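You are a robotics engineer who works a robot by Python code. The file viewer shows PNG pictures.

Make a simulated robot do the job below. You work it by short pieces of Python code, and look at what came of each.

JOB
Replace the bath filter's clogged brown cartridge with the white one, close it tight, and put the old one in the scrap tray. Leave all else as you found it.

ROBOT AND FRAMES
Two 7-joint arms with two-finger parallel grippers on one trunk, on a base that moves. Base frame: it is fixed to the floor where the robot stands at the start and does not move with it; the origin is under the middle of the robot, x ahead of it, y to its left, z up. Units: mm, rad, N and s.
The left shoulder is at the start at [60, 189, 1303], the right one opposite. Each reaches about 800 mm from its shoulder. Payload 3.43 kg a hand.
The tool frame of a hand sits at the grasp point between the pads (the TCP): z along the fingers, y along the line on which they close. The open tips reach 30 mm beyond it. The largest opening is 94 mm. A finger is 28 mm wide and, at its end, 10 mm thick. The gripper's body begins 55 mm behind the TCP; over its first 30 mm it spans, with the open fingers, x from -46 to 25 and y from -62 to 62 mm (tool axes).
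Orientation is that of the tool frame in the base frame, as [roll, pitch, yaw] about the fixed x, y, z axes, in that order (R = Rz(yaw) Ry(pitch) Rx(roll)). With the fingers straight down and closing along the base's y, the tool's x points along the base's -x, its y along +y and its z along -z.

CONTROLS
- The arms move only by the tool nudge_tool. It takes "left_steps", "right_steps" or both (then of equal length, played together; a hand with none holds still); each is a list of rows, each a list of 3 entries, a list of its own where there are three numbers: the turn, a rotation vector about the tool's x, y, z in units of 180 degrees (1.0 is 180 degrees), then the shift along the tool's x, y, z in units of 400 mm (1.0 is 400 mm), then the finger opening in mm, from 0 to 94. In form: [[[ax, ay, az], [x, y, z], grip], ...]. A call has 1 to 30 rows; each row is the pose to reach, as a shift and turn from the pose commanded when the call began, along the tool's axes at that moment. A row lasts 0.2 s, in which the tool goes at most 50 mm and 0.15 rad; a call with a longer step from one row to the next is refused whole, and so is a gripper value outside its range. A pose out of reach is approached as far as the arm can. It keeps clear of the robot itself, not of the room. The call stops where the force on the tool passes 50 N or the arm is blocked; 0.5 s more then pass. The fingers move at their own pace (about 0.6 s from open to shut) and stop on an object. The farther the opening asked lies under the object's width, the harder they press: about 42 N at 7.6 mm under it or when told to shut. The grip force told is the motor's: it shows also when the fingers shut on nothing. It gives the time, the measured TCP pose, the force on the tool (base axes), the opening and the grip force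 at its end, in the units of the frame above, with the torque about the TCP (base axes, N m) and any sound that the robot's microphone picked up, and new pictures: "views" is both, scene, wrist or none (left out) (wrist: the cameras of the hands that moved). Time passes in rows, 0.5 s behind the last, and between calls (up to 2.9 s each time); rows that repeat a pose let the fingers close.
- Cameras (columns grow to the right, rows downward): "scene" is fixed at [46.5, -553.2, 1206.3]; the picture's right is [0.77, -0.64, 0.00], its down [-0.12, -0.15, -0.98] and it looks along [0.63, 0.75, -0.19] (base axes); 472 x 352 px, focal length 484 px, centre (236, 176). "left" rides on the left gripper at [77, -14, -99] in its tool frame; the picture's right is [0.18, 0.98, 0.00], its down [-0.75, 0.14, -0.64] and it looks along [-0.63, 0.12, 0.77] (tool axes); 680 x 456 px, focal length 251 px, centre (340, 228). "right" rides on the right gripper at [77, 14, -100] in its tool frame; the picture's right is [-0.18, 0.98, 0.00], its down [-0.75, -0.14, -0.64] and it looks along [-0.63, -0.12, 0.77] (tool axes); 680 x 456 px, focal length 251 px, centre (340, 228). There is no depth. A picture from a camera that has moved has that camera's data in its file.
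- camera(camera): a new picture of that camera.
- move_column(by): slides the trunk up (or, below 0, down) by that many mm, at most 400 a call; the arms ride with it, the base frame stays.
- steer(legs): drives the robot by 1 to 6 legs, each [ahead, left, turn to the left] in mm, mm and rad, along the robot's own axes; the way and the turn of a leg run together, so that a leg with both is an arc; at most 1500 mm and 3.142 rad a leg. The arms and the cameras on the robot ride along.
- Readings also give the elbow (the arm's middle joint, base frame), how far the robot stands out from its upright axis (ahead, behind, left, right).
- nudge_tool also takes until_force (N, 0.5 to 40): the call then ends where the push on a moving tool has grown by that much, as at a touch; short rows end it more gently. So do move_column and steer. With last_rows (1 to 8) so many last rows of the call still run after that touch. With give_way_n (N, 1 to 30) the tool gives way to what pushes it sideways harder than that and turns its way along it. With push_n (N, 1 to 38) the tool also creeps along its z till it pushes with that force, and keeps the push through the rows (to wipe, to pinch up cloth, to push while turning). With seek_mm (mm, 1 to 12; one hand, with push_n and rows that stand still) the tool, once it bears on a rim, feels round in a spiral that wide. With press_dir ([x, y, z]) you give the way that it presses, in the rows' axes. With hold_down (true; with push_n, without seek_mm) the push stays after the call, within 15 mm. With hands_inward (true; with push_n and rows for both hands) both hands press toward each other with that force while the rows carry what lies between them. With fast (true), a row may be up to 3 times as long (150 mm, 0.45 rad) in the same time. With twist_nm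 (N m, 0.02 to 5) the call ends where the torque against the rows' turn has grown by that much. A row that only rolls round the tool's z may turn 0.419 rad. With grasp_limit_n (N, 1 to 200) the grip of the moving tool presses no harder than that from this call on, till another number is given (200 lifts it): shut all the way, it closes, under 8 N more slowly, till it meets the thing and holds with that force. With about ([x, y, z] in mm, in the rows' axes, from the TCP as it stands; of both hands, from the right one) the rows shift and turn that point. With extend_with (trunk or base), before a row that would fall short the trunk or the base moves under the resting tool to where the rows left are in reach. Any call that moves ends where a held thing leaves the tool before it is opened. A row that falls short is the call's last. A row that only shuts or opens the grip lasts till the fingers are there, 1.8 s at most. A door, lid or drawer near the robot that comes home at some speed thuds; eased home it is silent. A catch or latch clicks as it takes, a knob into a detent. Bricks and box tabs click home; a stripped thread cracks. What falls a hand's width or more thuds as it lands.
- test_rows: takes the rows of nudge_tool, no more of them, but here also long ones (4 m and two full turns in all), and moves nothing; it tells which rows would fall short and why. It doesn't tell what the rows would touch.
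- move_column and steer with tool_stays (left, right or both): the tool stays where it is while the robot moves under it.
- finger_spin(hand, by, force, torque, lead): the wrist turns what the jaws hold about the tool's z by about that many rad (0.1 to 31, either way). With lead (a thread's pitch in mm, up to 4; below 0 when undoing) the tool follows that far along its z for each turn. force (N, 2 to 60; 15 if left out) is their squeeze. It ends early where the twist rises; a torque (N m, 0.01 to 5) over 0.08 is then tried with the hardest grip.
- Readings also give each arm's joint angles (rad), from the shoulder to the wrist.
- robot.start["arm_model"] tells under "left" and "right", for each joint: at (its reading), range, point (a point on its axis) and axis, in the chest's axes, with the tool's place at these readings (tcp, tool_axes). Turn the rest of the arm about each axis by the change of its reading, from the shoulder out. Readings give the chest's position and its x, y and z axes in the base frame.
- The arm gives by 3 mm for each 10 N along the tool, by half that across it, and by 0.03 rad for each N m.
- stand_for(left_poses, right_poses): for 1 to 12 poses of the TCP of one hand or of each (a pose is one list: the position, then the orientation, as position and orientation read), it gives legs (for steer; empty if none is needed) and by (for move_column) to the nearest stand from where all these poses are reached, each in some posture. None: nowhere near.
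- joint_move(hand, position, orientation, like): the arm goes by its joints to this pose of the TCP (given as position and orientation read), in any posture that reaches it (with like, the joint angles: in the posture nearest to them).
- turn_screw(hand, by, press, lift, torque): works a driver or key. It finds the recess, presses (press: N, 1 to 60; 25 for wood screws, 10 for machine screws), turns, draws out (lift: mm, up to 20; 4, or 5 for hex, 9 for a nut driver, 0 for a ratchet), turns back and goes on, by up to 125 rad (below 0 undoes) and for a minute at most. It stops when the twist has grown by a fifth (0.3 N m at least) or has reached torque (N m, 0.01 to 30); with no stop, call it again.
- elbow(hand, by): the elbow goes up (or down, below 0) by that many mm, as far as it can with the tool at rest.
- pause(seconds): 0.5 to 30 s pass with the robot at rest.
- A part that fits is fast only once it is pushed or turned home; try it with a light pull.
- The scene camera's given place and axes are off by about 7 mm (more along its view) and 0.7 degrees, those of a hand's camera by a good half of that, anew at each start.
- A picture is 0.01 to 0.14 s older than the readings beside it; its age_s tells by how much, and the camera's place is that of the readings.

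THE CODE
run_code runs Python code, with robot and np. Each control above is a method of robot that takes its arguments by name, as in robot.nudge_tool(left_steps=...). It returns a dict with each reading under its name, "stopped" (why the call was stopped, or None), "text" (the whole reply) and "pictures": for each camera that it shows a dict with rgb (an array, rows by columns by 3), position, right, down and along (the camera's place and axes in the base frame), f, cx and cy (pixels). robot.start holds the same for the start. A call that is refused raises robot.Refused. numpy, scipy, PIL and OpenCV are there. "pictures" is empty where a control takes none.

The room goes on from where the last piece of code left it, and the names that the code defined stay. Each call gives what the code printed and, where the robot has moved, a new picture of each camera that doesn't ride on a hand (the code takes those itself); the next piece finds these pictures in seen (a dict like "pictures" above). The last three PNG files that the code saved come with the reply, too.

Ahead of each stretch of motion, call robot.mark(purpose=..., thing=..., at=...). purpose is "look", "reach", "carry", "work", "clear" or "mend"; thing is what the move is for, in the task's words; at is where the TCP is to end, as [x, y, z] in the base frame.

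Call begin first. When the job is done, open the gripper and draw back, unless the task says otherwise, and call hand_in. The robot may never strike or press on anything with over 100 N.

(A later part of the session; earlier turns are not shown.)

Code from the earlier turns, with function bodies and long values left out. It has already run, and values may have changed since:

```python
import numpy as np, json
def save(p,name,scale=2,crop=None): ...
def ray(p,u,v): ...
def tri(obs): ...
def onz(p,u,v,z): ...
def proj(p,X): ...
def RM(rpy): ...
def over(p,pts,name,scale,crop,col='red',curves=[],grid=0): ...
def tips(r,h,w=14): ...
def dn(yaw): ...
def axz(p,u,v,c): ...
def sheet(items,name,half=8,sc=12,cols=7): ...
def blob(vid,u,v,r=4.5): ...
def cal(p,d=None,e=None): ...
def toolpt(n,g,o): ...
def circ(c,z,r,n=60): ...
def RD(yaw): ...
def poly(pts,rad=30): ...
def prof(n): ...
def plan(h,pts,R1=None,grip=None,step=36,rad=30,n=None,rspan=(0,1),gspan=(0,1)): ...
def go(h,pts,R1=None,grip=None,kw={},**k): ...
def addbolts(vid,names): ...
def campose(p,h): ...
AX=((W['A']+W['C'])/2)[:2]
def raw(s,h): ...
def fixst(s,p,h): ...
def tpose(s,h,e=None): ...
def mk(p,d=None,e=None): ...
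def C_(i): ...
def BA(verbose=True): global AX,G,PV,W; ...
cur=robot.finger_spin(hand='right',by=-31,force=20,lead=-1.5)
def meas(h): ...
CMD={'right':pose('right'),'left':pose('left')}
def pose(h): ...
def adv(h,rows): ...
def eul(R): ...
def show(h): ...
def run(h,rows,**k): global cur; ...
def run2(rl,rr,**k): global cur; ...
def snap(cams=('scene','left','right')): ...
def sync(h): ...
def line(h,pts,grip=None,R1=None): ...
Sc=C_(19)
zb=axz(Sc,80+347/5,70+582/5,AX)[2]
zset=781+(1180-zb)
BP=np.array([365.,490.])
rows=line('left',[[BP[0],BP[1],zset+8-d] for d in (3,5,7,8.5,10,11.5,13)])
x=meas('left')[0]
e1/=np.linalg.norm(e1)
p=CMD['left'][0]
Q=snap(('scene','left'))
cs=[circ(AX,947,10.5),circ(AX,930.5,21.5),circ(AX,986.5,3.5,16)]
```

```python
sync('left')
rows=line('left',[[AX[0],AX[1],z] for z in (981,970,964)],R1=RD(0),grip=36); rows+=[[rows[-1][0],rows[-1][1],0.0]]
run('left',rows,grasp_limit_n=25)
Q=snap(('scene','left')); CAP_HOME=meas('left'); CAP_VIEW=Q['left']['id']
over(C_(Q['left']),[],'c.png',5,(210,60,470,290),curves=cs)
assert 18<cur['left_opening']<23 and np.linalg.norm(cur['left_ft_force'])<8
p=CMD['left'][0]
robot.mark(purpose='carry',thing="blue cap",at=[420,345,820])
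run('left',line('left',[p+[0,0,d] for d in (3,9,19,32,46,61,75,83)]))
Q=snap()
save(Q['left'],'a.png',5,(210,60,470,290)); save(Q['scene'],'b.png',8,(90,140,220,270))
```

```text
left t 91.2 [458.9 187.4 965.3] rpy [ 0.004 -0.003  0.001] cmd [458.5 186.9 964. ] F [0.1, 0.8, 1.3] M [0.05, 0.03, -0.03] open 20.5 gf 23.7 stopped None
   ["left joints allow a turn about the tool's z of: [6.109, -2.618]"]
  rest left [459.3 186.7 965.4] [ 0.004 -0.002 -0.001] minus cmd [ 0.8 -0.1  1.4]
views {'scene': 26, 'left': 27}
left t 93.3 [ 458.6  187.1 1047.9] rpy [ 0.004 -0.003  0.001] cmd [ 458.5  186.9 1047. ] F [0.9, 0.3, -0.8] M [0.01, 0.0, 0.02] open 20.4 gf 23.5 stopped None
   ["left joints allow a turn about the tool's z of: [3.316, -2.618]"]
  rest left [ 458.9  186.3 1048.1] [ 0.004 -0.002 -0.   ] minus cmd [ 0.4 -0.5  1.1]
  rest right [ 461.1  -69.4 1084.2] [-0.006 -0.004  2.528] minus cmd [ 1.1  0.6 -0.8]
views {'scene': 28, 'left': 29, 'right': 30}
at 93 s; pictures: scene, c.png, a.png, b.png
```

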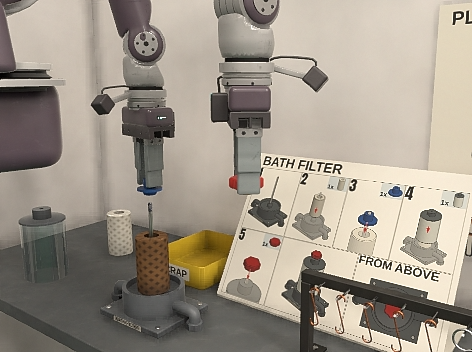

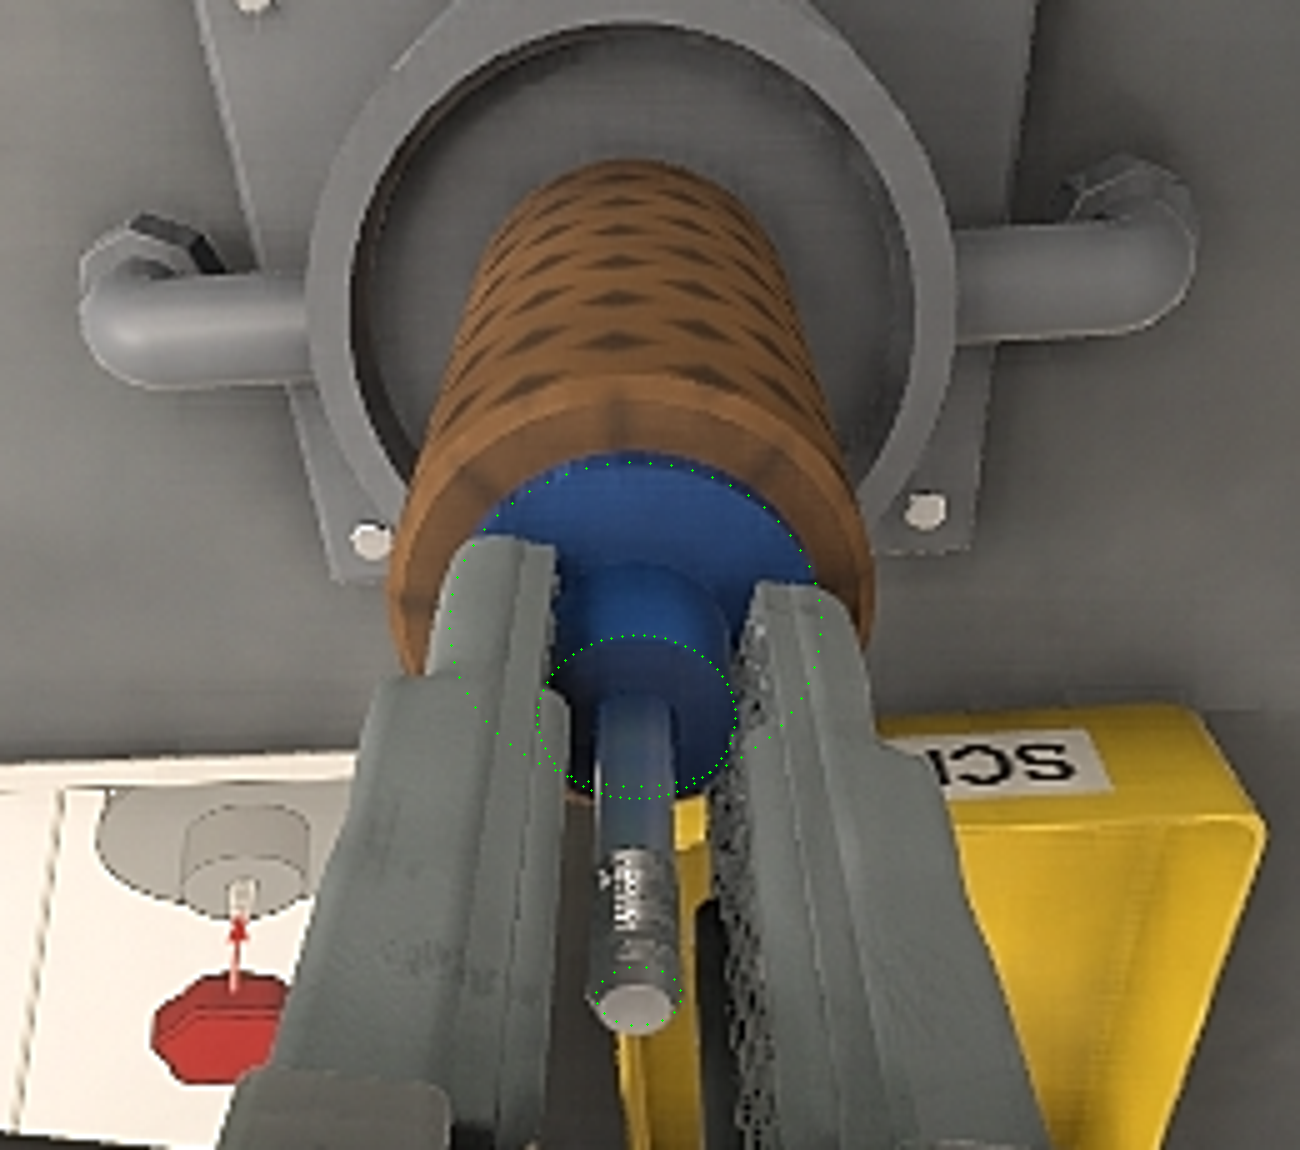

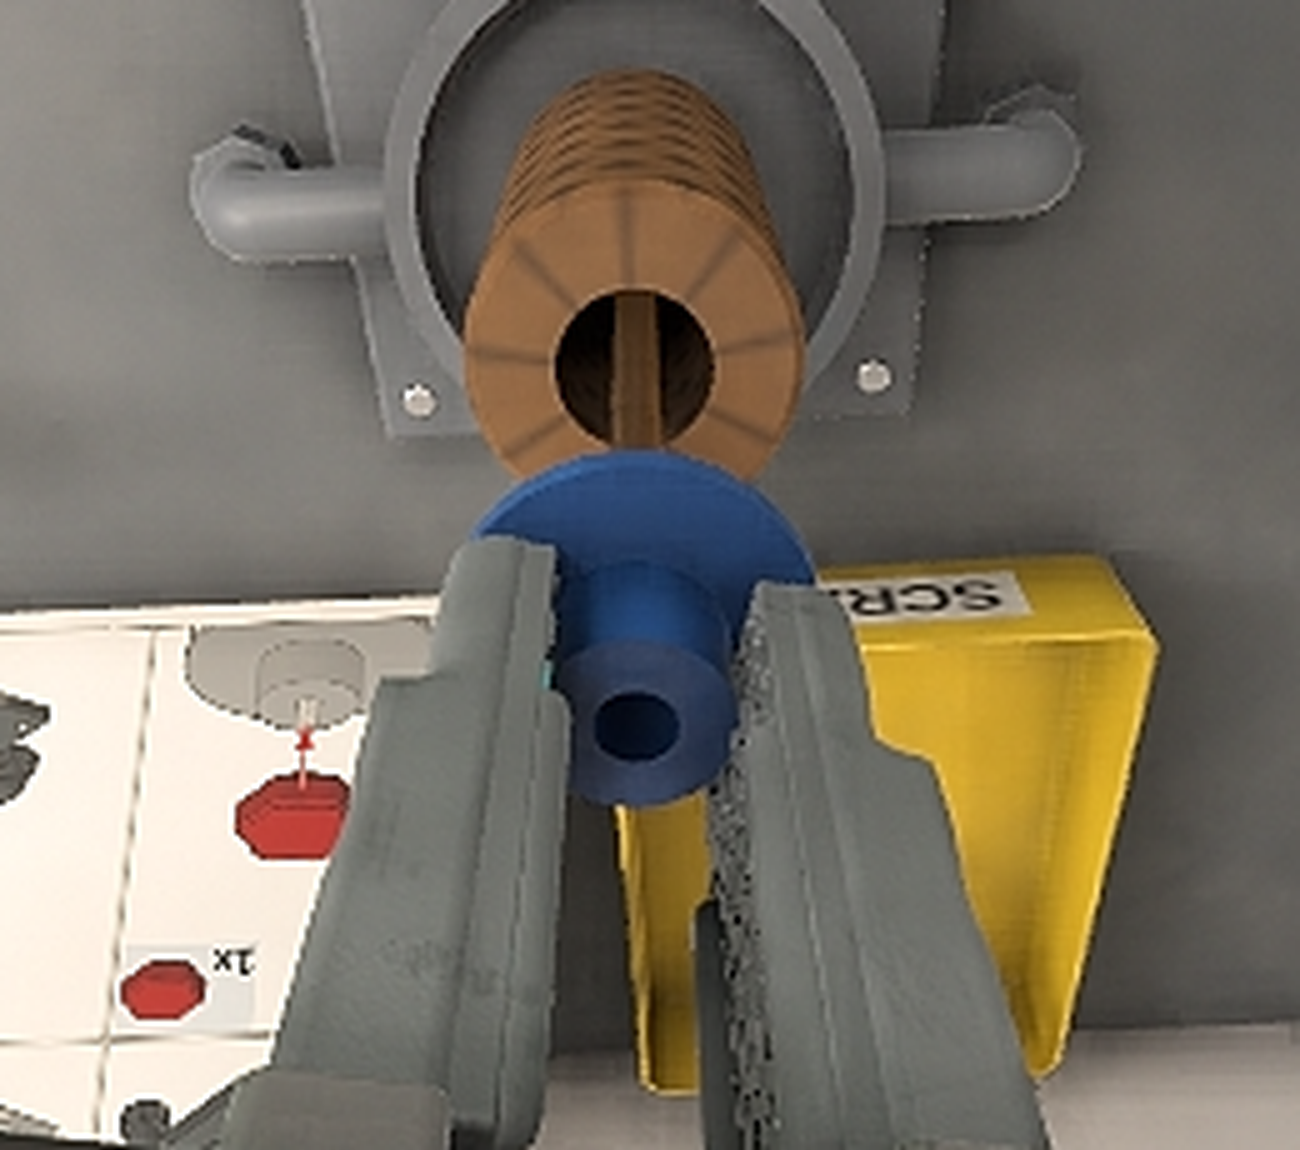

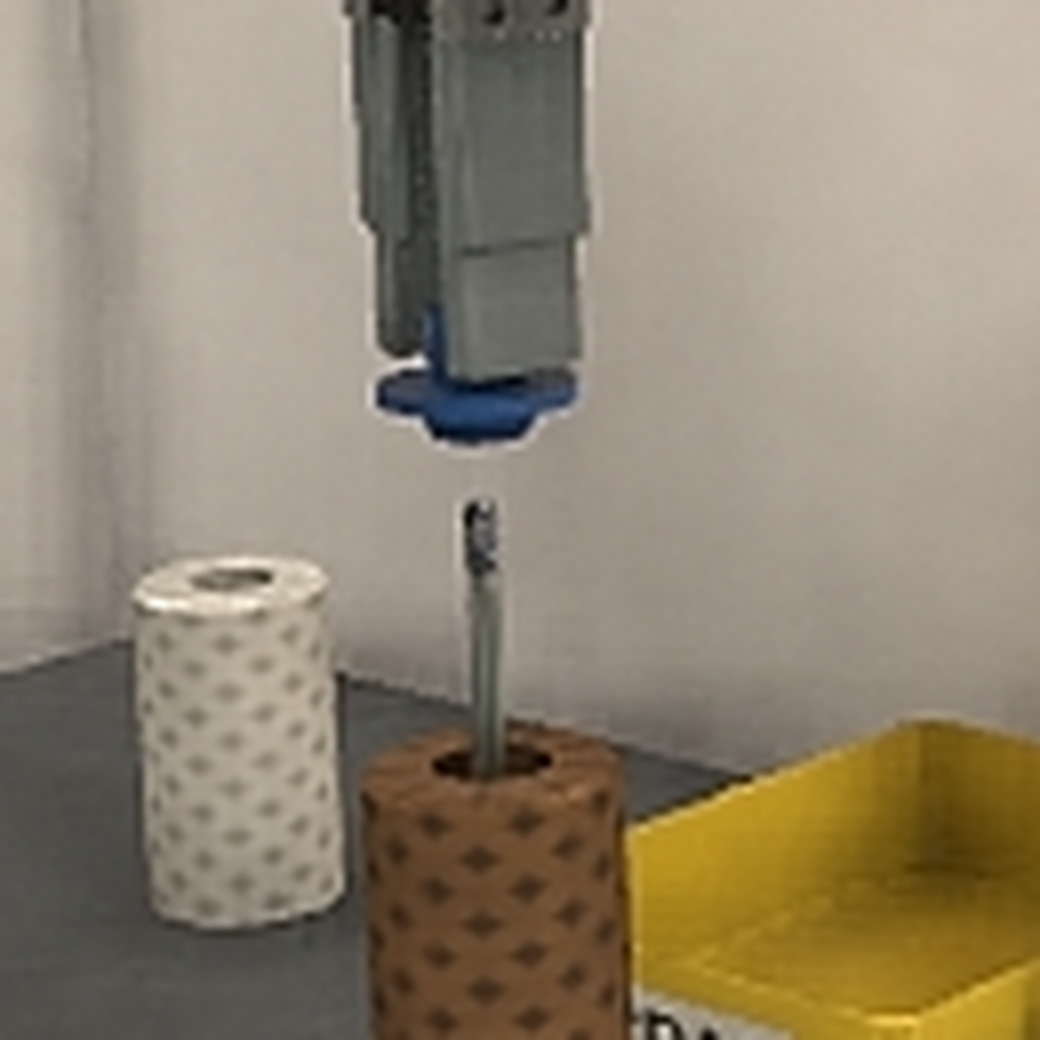

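```python
CAP_UP=meas('left'); CAP_UPVIEWS=(28,29,30)
zb=axz(C_(28),90+480/8,140+434/8,AX)[2]; zset=778.5+(CAP_UP[0][2]-zb); print(zb,zset)
CP=np.array([420.,352.]); sync('left')
robot.mark(purpose='carry',thing="blue cap",at=[420,352,float(zset)])
go('left',[[CP[0],CP[1],1048],[CP[0],CP[1],zset+7]],rad=100)
run('left',line('left',[[CP[0],CP[1],zset+7-d] for d in (3,5,6.5,8,9.5,11,12.5)]),until_force=2.5)
Q=snap(('scene','left')); save(Q['left'],'a.png',2); save(Q['scene'],'b.png',6,(0,170,160,320))
```

```text
1002.0 824.5789844497058
left t 96.4 [420.6 353.9 831.3] rpy [ 0.004 -0.003  0.001] cmd [420.  352.  831.6] F [0.9, 0.3, -0.4] M [-0.03, 0.01, 0.01] open 20.4 gf 23.0 stopped None
   ["left joints allow a turn about the tool's z of: [2.793, -5.934]"]
left t 97.6 [420.6 352.2 826.6] rpy [ 0.002 -0.003  0.001] cmd [420.6 352.2 826.6] F [0.3, -0.2, -0.8] M [-0.01, 0.02, 0.02] open 20.4 gf 22.8 stopped stopped in row 4 (left hand): the force on the tool changed by as much as was asked; the commanded pose now lies on the row's line, as far along as the tool got
   ["left joints allow a turn about the tool's z of: [2.793, -3.142]", "stopped in row 4 (left hand): the force on the tool changed by as much as was asked; the commanded pose now lies on the row's line, as far along as the tool got"]
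  rest left [420.3 351.  827. ] [ 0.002 -0.002  0.001] minus cmd [-0.3 -1.2  0.4]
views {'scene': 31, 'left': 32}
at 98 s; pictures: scene, a.png, b.png
```

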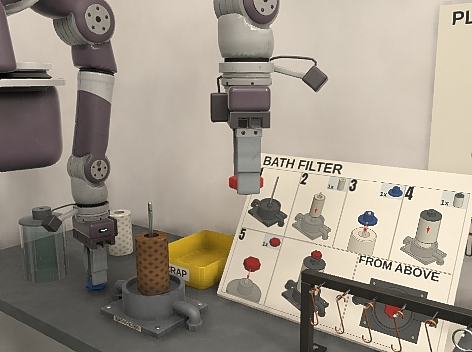

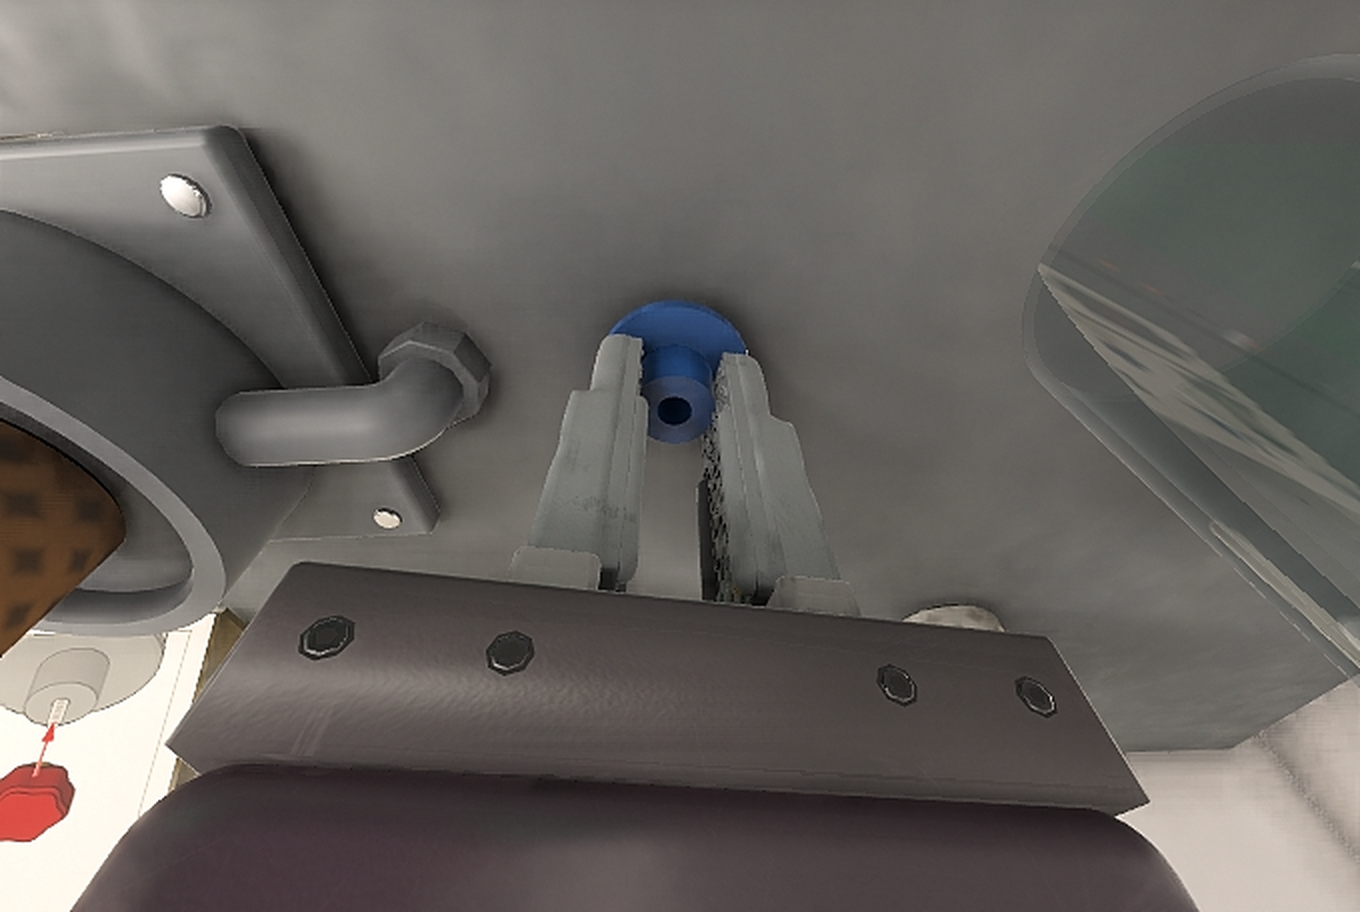

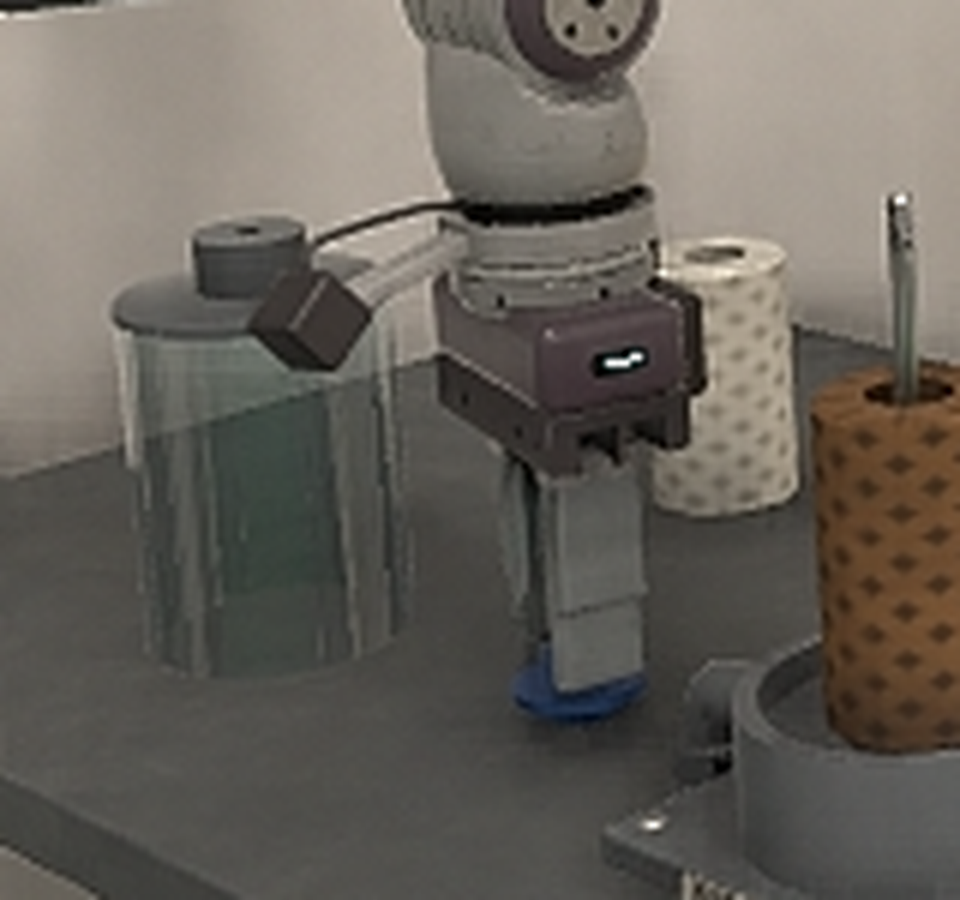

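```python
CAP_SET=meas('left'); CAP_SETVIEW=32
sync('left'); p=CMD['left'][0]
robot.mark(purpose='clear',thing="blue cap",at=[float(v) for v in p])
run('left',line('left',[p],grip=34))
robot.mark(purpose='reach',thing="clogged brown cartridge",at=[458.5,186.9,939])
go('left',[[p[0],p[1],1045],[AX[0],AX[1],1062],[AX[0],AX[1],975]],RD(0),78,rad=[75,40],rspan=(0.1,0.9),gspan=(0.25,1))
Q=snap(('scene','left'))
cs=[circ(AX,926,13),circ(AX,926,27),circ(AX,987,3.5,16)]
over(C_(Q['left']),[],'a.png',2,(0,0,680,456),curves=cs); save(Q['scene'],'b.png',6,(0,150,200,320))
```

```text
left t 98.4 [420.7 352.3 826.6] rpy [ 0.002 -0.001  0.001] cmd [420.3 351.  827. ] F [-0.2, -0.3, 0.3] M [0.0, -0.01, -0.02] open 34.1 gf 0.1 stopped None
   ['left_mean force: [-0.09, 0.12, -0.04]', 'right_mean force: [-0.12, -0.03, -0.2]', "left joints allow a turn about the tool's z of: [2.793, -3.142]"]
left t 101.8 [458.9 188.7 974.2] rpy [-0.002  0.003  0.003] cmd [458.5 186.9 975. ] F [-1.0, 0.7, -0.4] M [0.0, 0.0, 0.0] open 78.2 gf 0.1 stopped None
   ["left joints allow a turn about the tool's z of: [3.316, -2.618]"]
  rest left [458.8 187.9 974.8] [-0.001  0.002  0.002] minus cmd [ 0.3  1.  -0.2]
views {'scene': 33, 'left': 34}
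at 102 s; pictures: scene, a.png, b.png
```

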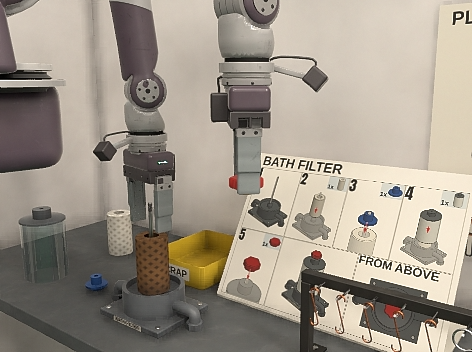

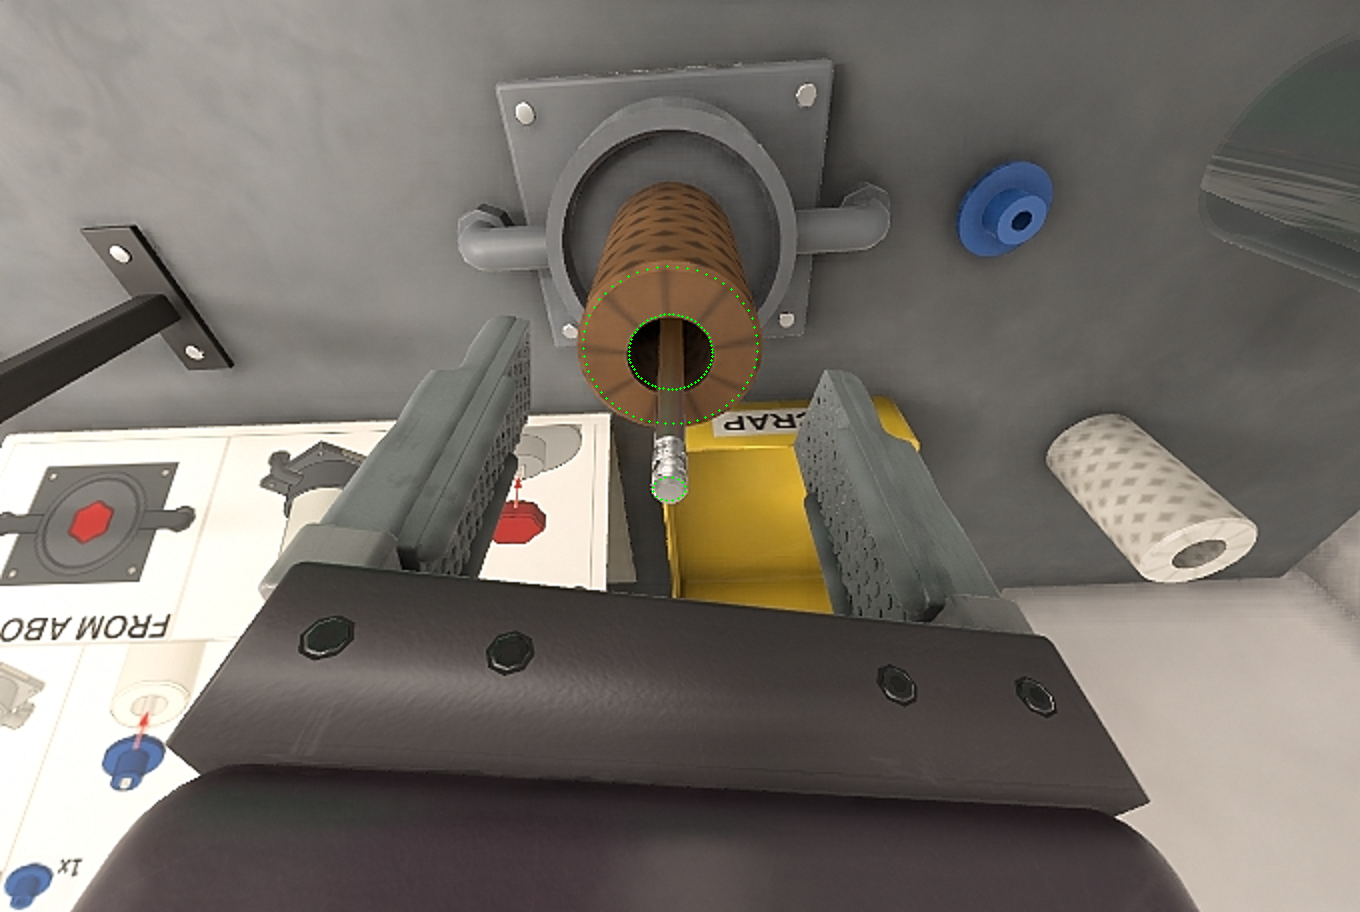

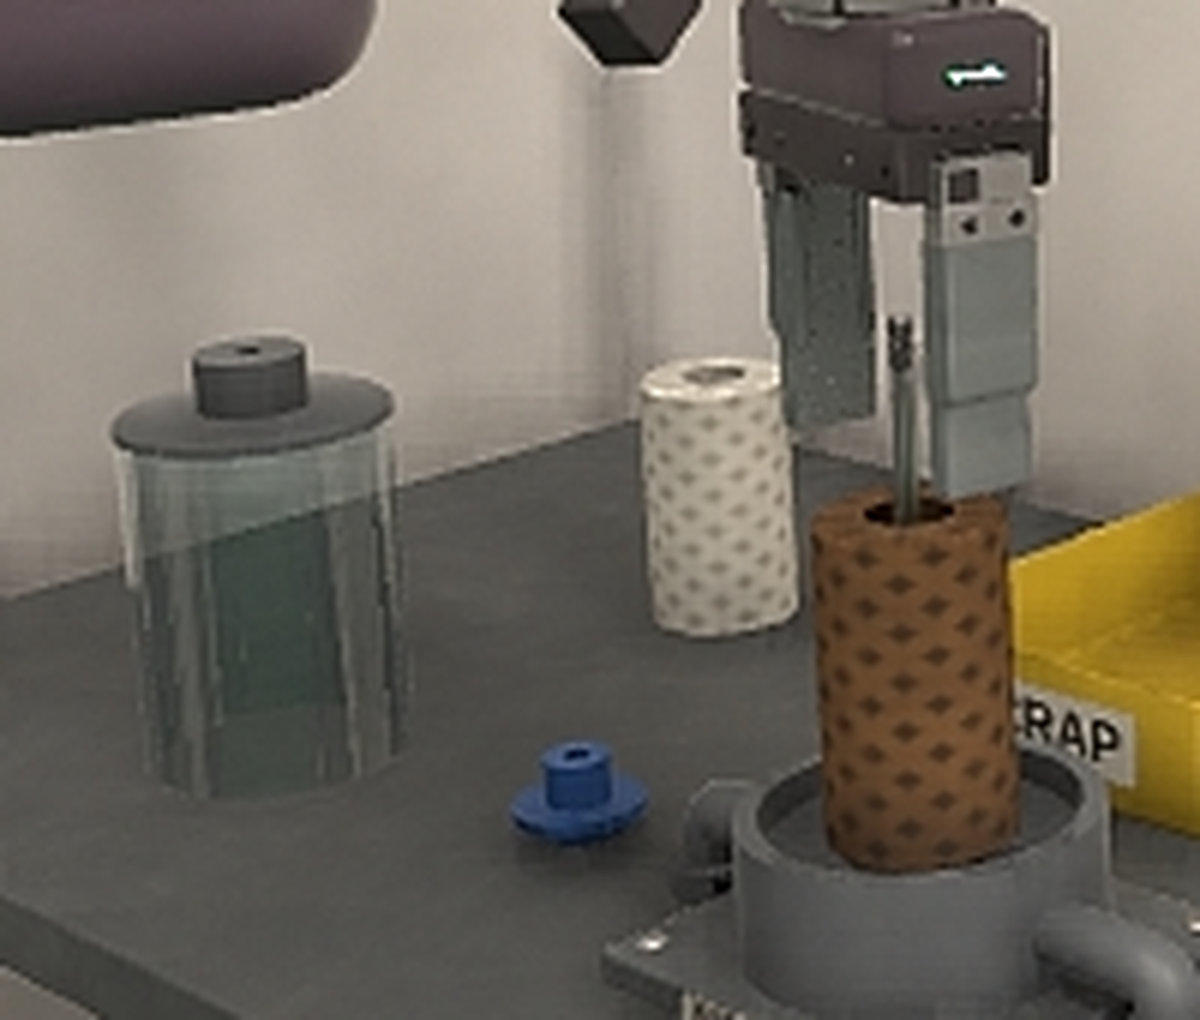

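```python
sync('left')
rows=line('left',[[AX[0],AX[1],z] for z in (965,952,943,939)],R1=RD(0),grip=72); rows+=[[rows[-1][0],rows[-1][1],0.0]]
run('left',rows,grasp_limit_n=28)
Q=snap(('scene','left')); CART_HOME=meas('left'); CART_VIEW=Q['left']['id']
over(C_(Q['left']),[],'a.png',4,(170,20,510,300),curves=cs)
t1=tri([(C_(1),130+875/5,80+592/5),(C_(2),380+735/5,85+480/5),(C_(29),210+1155/5,60+640/5)]); t2=tri([(C_(1),130+930/5,80+918/5),(C_(0),90+925/8,180+398/8)])
t3=tri([(C_(0),90+895/8,180+700/8),(C_(4),152,146),(C_(23),72,269)]); t4=onz(C_(1),130+625/5,80+928/5,t1[0][2])
print(t1,t2,t3,t4)
b0=tri([(C_(0),217.3,294),(C_(2),380+215/5,85+592/5),(C_(4),146,137.5)])[0]; o,d=ray(C_(0),261.2,152.8); b1=o+d*((b0-o)@e1)/(d@e1); print(b0,b1)
TP=np.array([625.,300.])
rows=line('left',[CMD['left'][0]+[0,0,185],[TP[0],TP[1],1000],[TP[0],TP[1],893]])
print(robot.test_rows(left_steps=rows)['text'])
```

```text
left t 103.9 [458.7 186.5 939.5] rpy [-0.003  0.003  0.003] cmd [458.5 186.9 939. ] F [-0.3, -0.7, 0.3] M [-0.03, 0.04, 0.02] open 55.7 gf 24.8 stopped None
   ["left joints allow a turn about the tool's z of: [6.109, -5.411]"]
  rest left [458.6 185.8 939.7] [-0.003  0.002  0.002] minus cmd [ 0.2 -1.1  0.7]
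views {'scene': 35, 'left': 36}
(array([541.3, 354.3, 828.6]), [0.9, 0.7, 0.5]) (array([729.7, 400.7, 829.6]), [0.8, 0.8]) (array([577.4, 203.9, 830. ]), [0.1, 0.5, 0.4]) [766.7 248.3 828.6]
[588.3 161.7 783.2] [ 728.667  195.829 1046.402]
every row is in reach
at 104 s; pictures: scene, a.png
```

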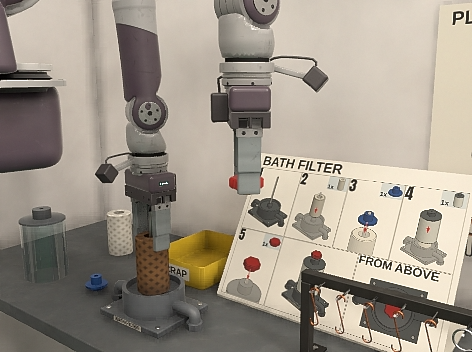

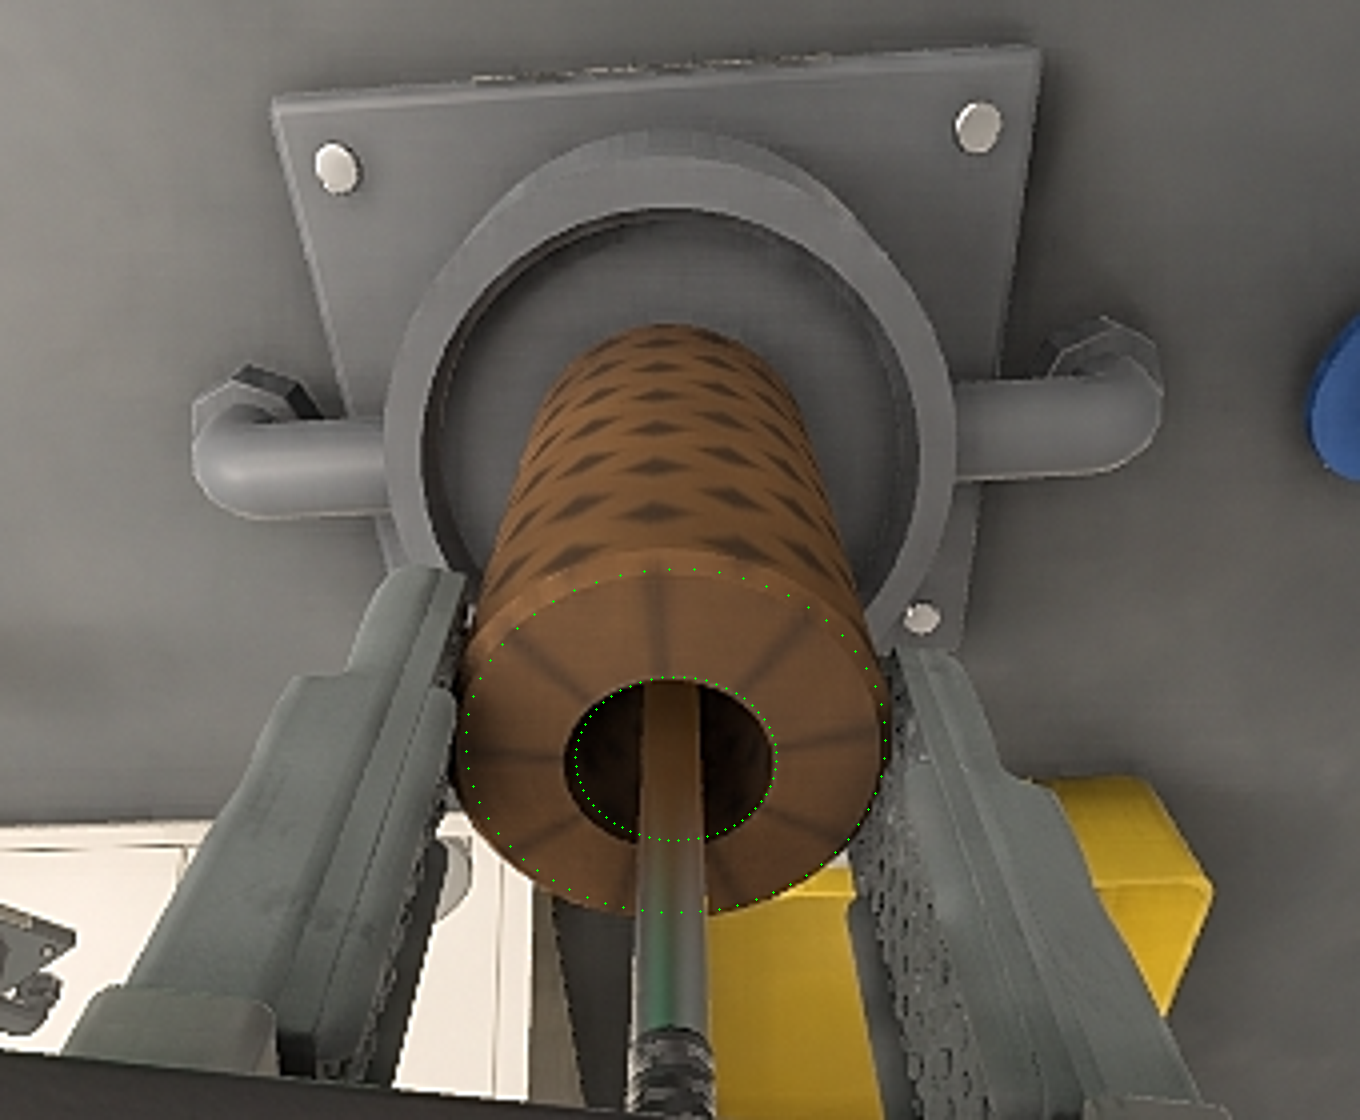

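```python
TP=np.array([630.,300.])
robot.mark(purpose='carry',thing="clogged brown cartridge",at=[630,300,897])
p=CMD['left'][0]
run('left',line('left',[p+[0,0,d] for d in (3,9,19,35,60,92,125,155,175,183)]))
Q=snap(); CART_UP=meas('left'); CART_UPVIEWS=[Q[c]['id'] for c in Q]
save(Q['left'],'a.png',4,(170,20,510,300)); save(Q['scene'],'b.png',6,(80,110,240,345)); save(Q['right'],'c.png',6,(130,130,330,310))
```

```text
left t 106.3 [ 457.3  188.6 1121.5] rpy [-0.003  0.005  0.003] cmd [ 458.5  186.9 1122. ] F [-0.3, -0.5, -1.1] M [-0.01, -0.01, 0.0] open 55.6 gf 24.6 stopped None
   ["left joints allow a turn about the tool's z of: [3.316, -2.618]"]
  rest left [ 457.5  187.5 1121.5] [-0.002  0.003  0.001] minus cmd [-1.   0.6 -0.5]
  rest right [ 461.   -69.5 1084. ] [-0.005 -0.004  2.528] minus cmd [ 1.   0.5 -1. ]
views {'scene': 37, 'left': 38, 'right': 39}
at 106 s; pictures: scene, a.png, b.png, c.png
```

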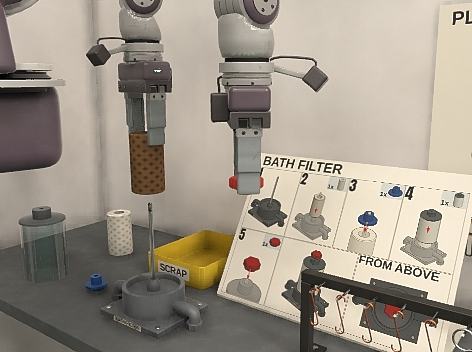

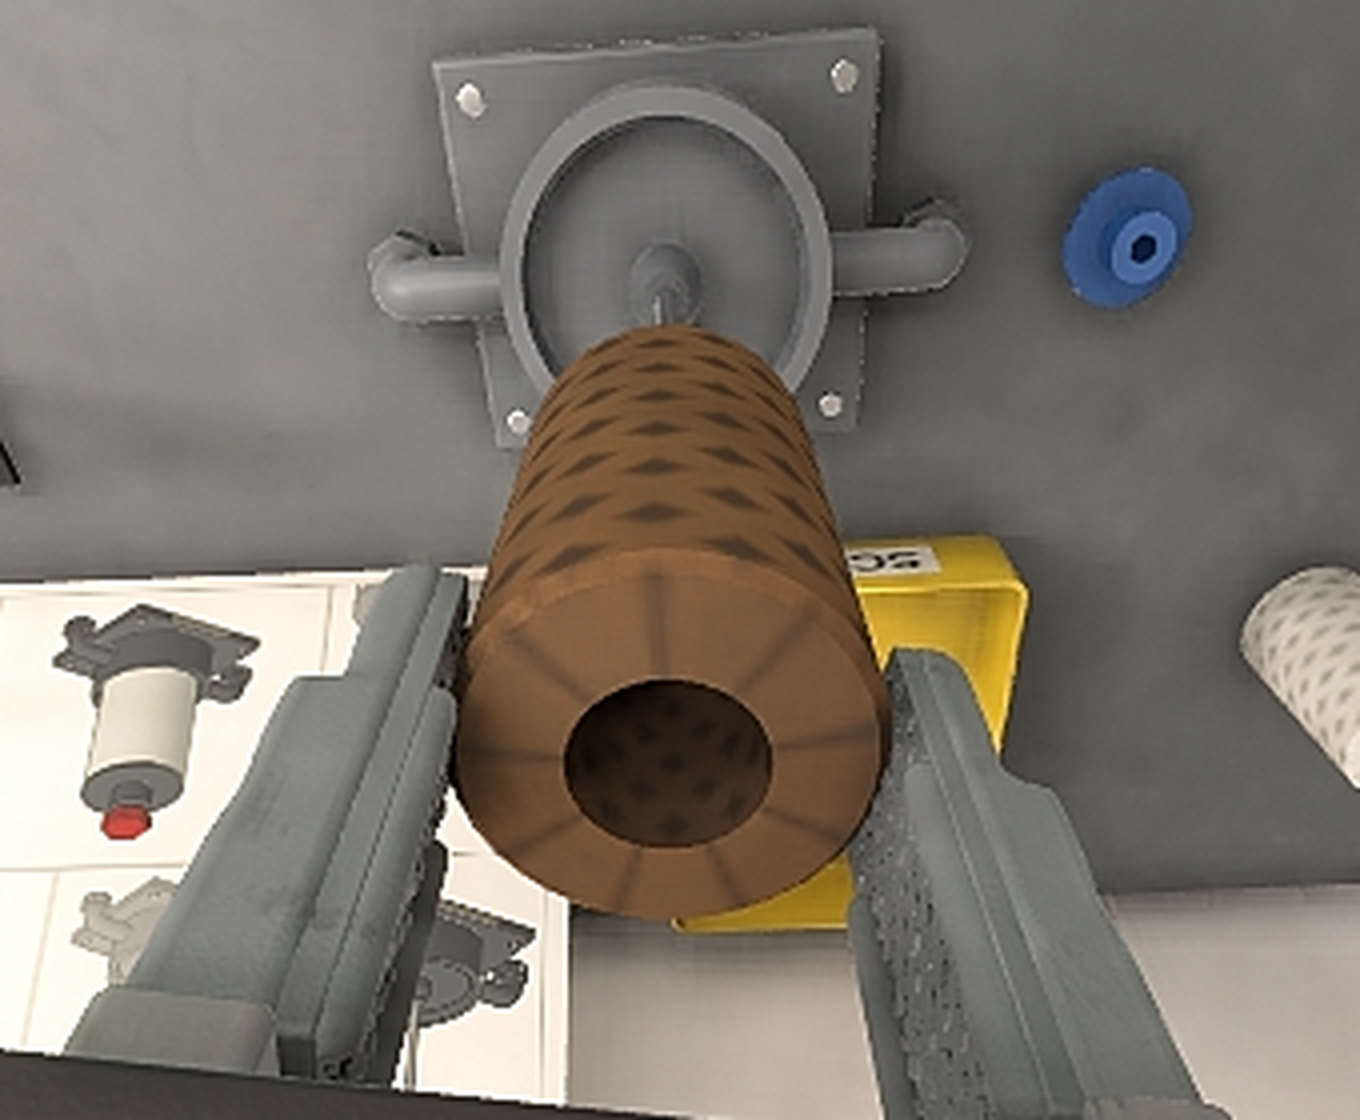

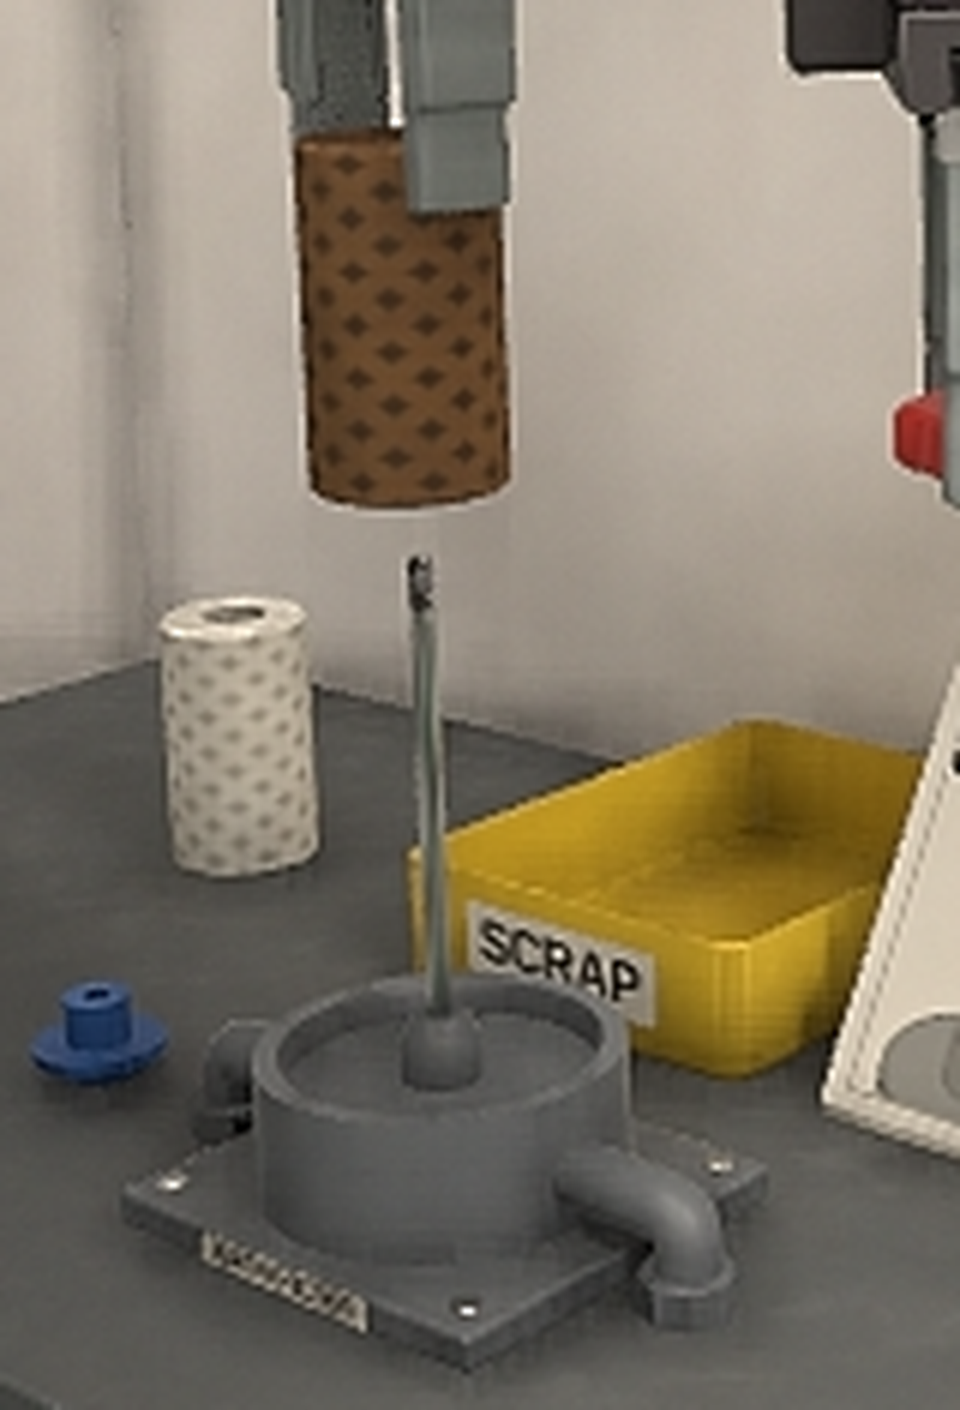

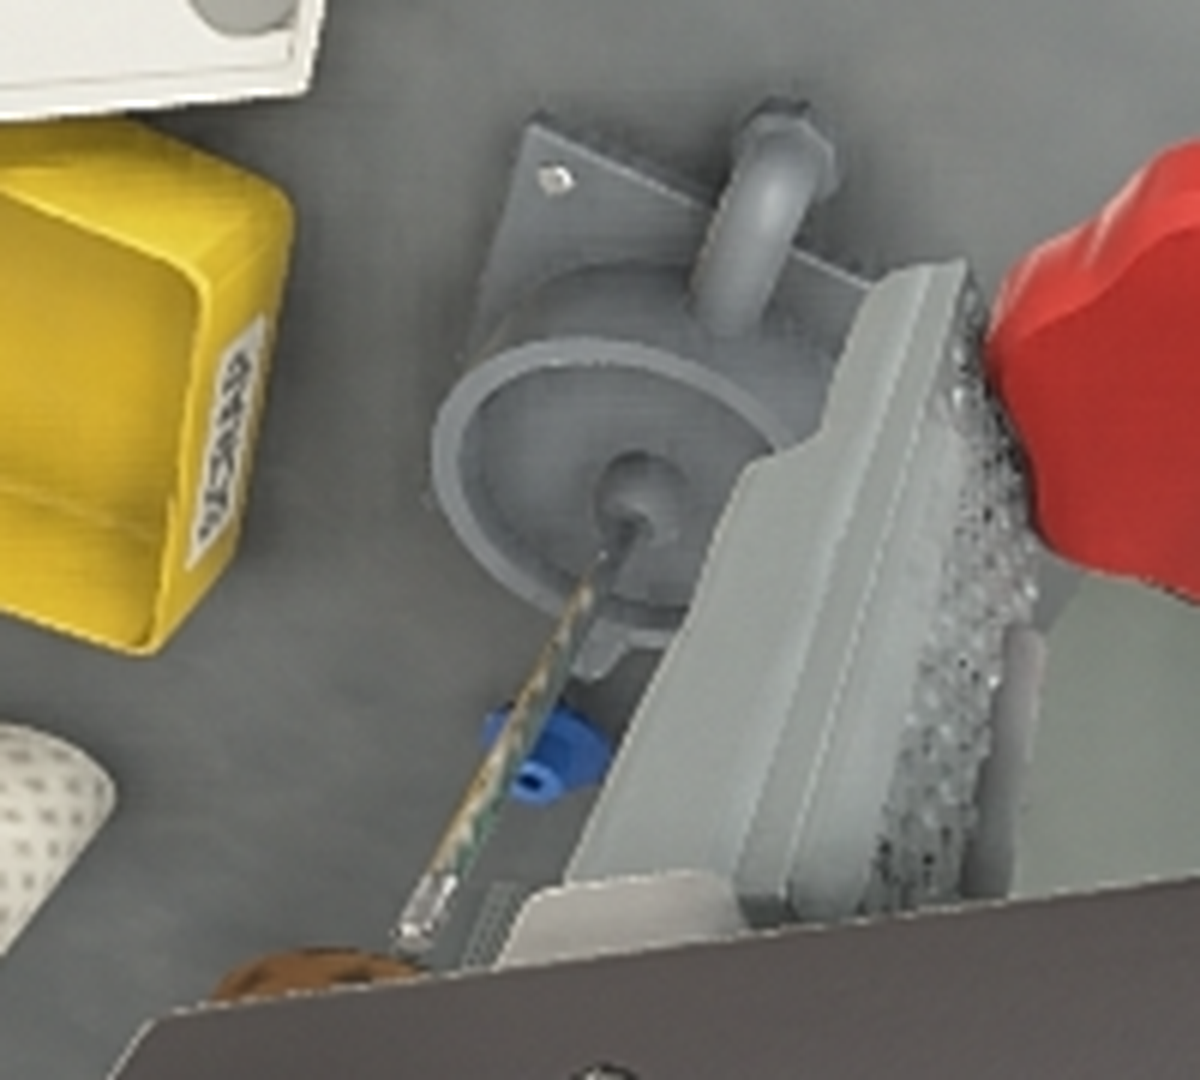

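```python
sync('left')
rows=plan('left',[[545,250,1122],[TP[0],TP[1],1010],[TP[0],TP[1],905]],rad=[45,55])
t=robot.test_rows(left_steps=rows)['text']; print(t)
assert 'every row' in t
run('left',rows)
assert not cur['stopped']
run('left',line('left',[[TP[0],TP[1],905-d] for d in (3,5.5,7.5,9,10.5,12,13.5,15)]),until_force=2.5)
Q=snap(('scene','left')); save(Q['left'],'a.png',2); save(Q['scene'],'b.png',6,(90,150,260,320))
```

```text
every row is in reach
left t 109.4 [631.7 300.1 907.4] rpy [ 0.004 -0.001  0.003] cmd [630. 300. 905.] F [-0.8, 0.0, -2.0] M [0.04, 0.02, 0.0] open 55.6 gf 25.1 stopped None
   ["left joints allow a turn about the tool's z of: [2.967, -2.967]"]
left t 111.1 [631.5 299.6 899. ] rpy [ 0.003 -0.001  0.003] cmd [631.5 299.6 899. ] F [0.7, -0.6, 0.7] M [-0.03, -0.01, 0.01] open 55.6 gf 24.5 stopped stopped in row 6 (left hand): the force on the tool changed by as much as was asked; the commanded pose now lies on the row's line, as far along as the tool got
   ["left joints allow a turn about the tool's z of: [2.967, -2.967]", "stopped in row 6 (left hand): the force on the tool changed by as much as was asked; the commanded pose now lies on the row's line, as far along as the tool got"]
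  rest left [631.2 299.7 899.1] [ 0.003 -0.001  0.001] minus cmd [-0.3  0.1  0.1]
views {'scene': 40, 'left': 41}
at 111 s; pictures: scene, a.png, b.png
```

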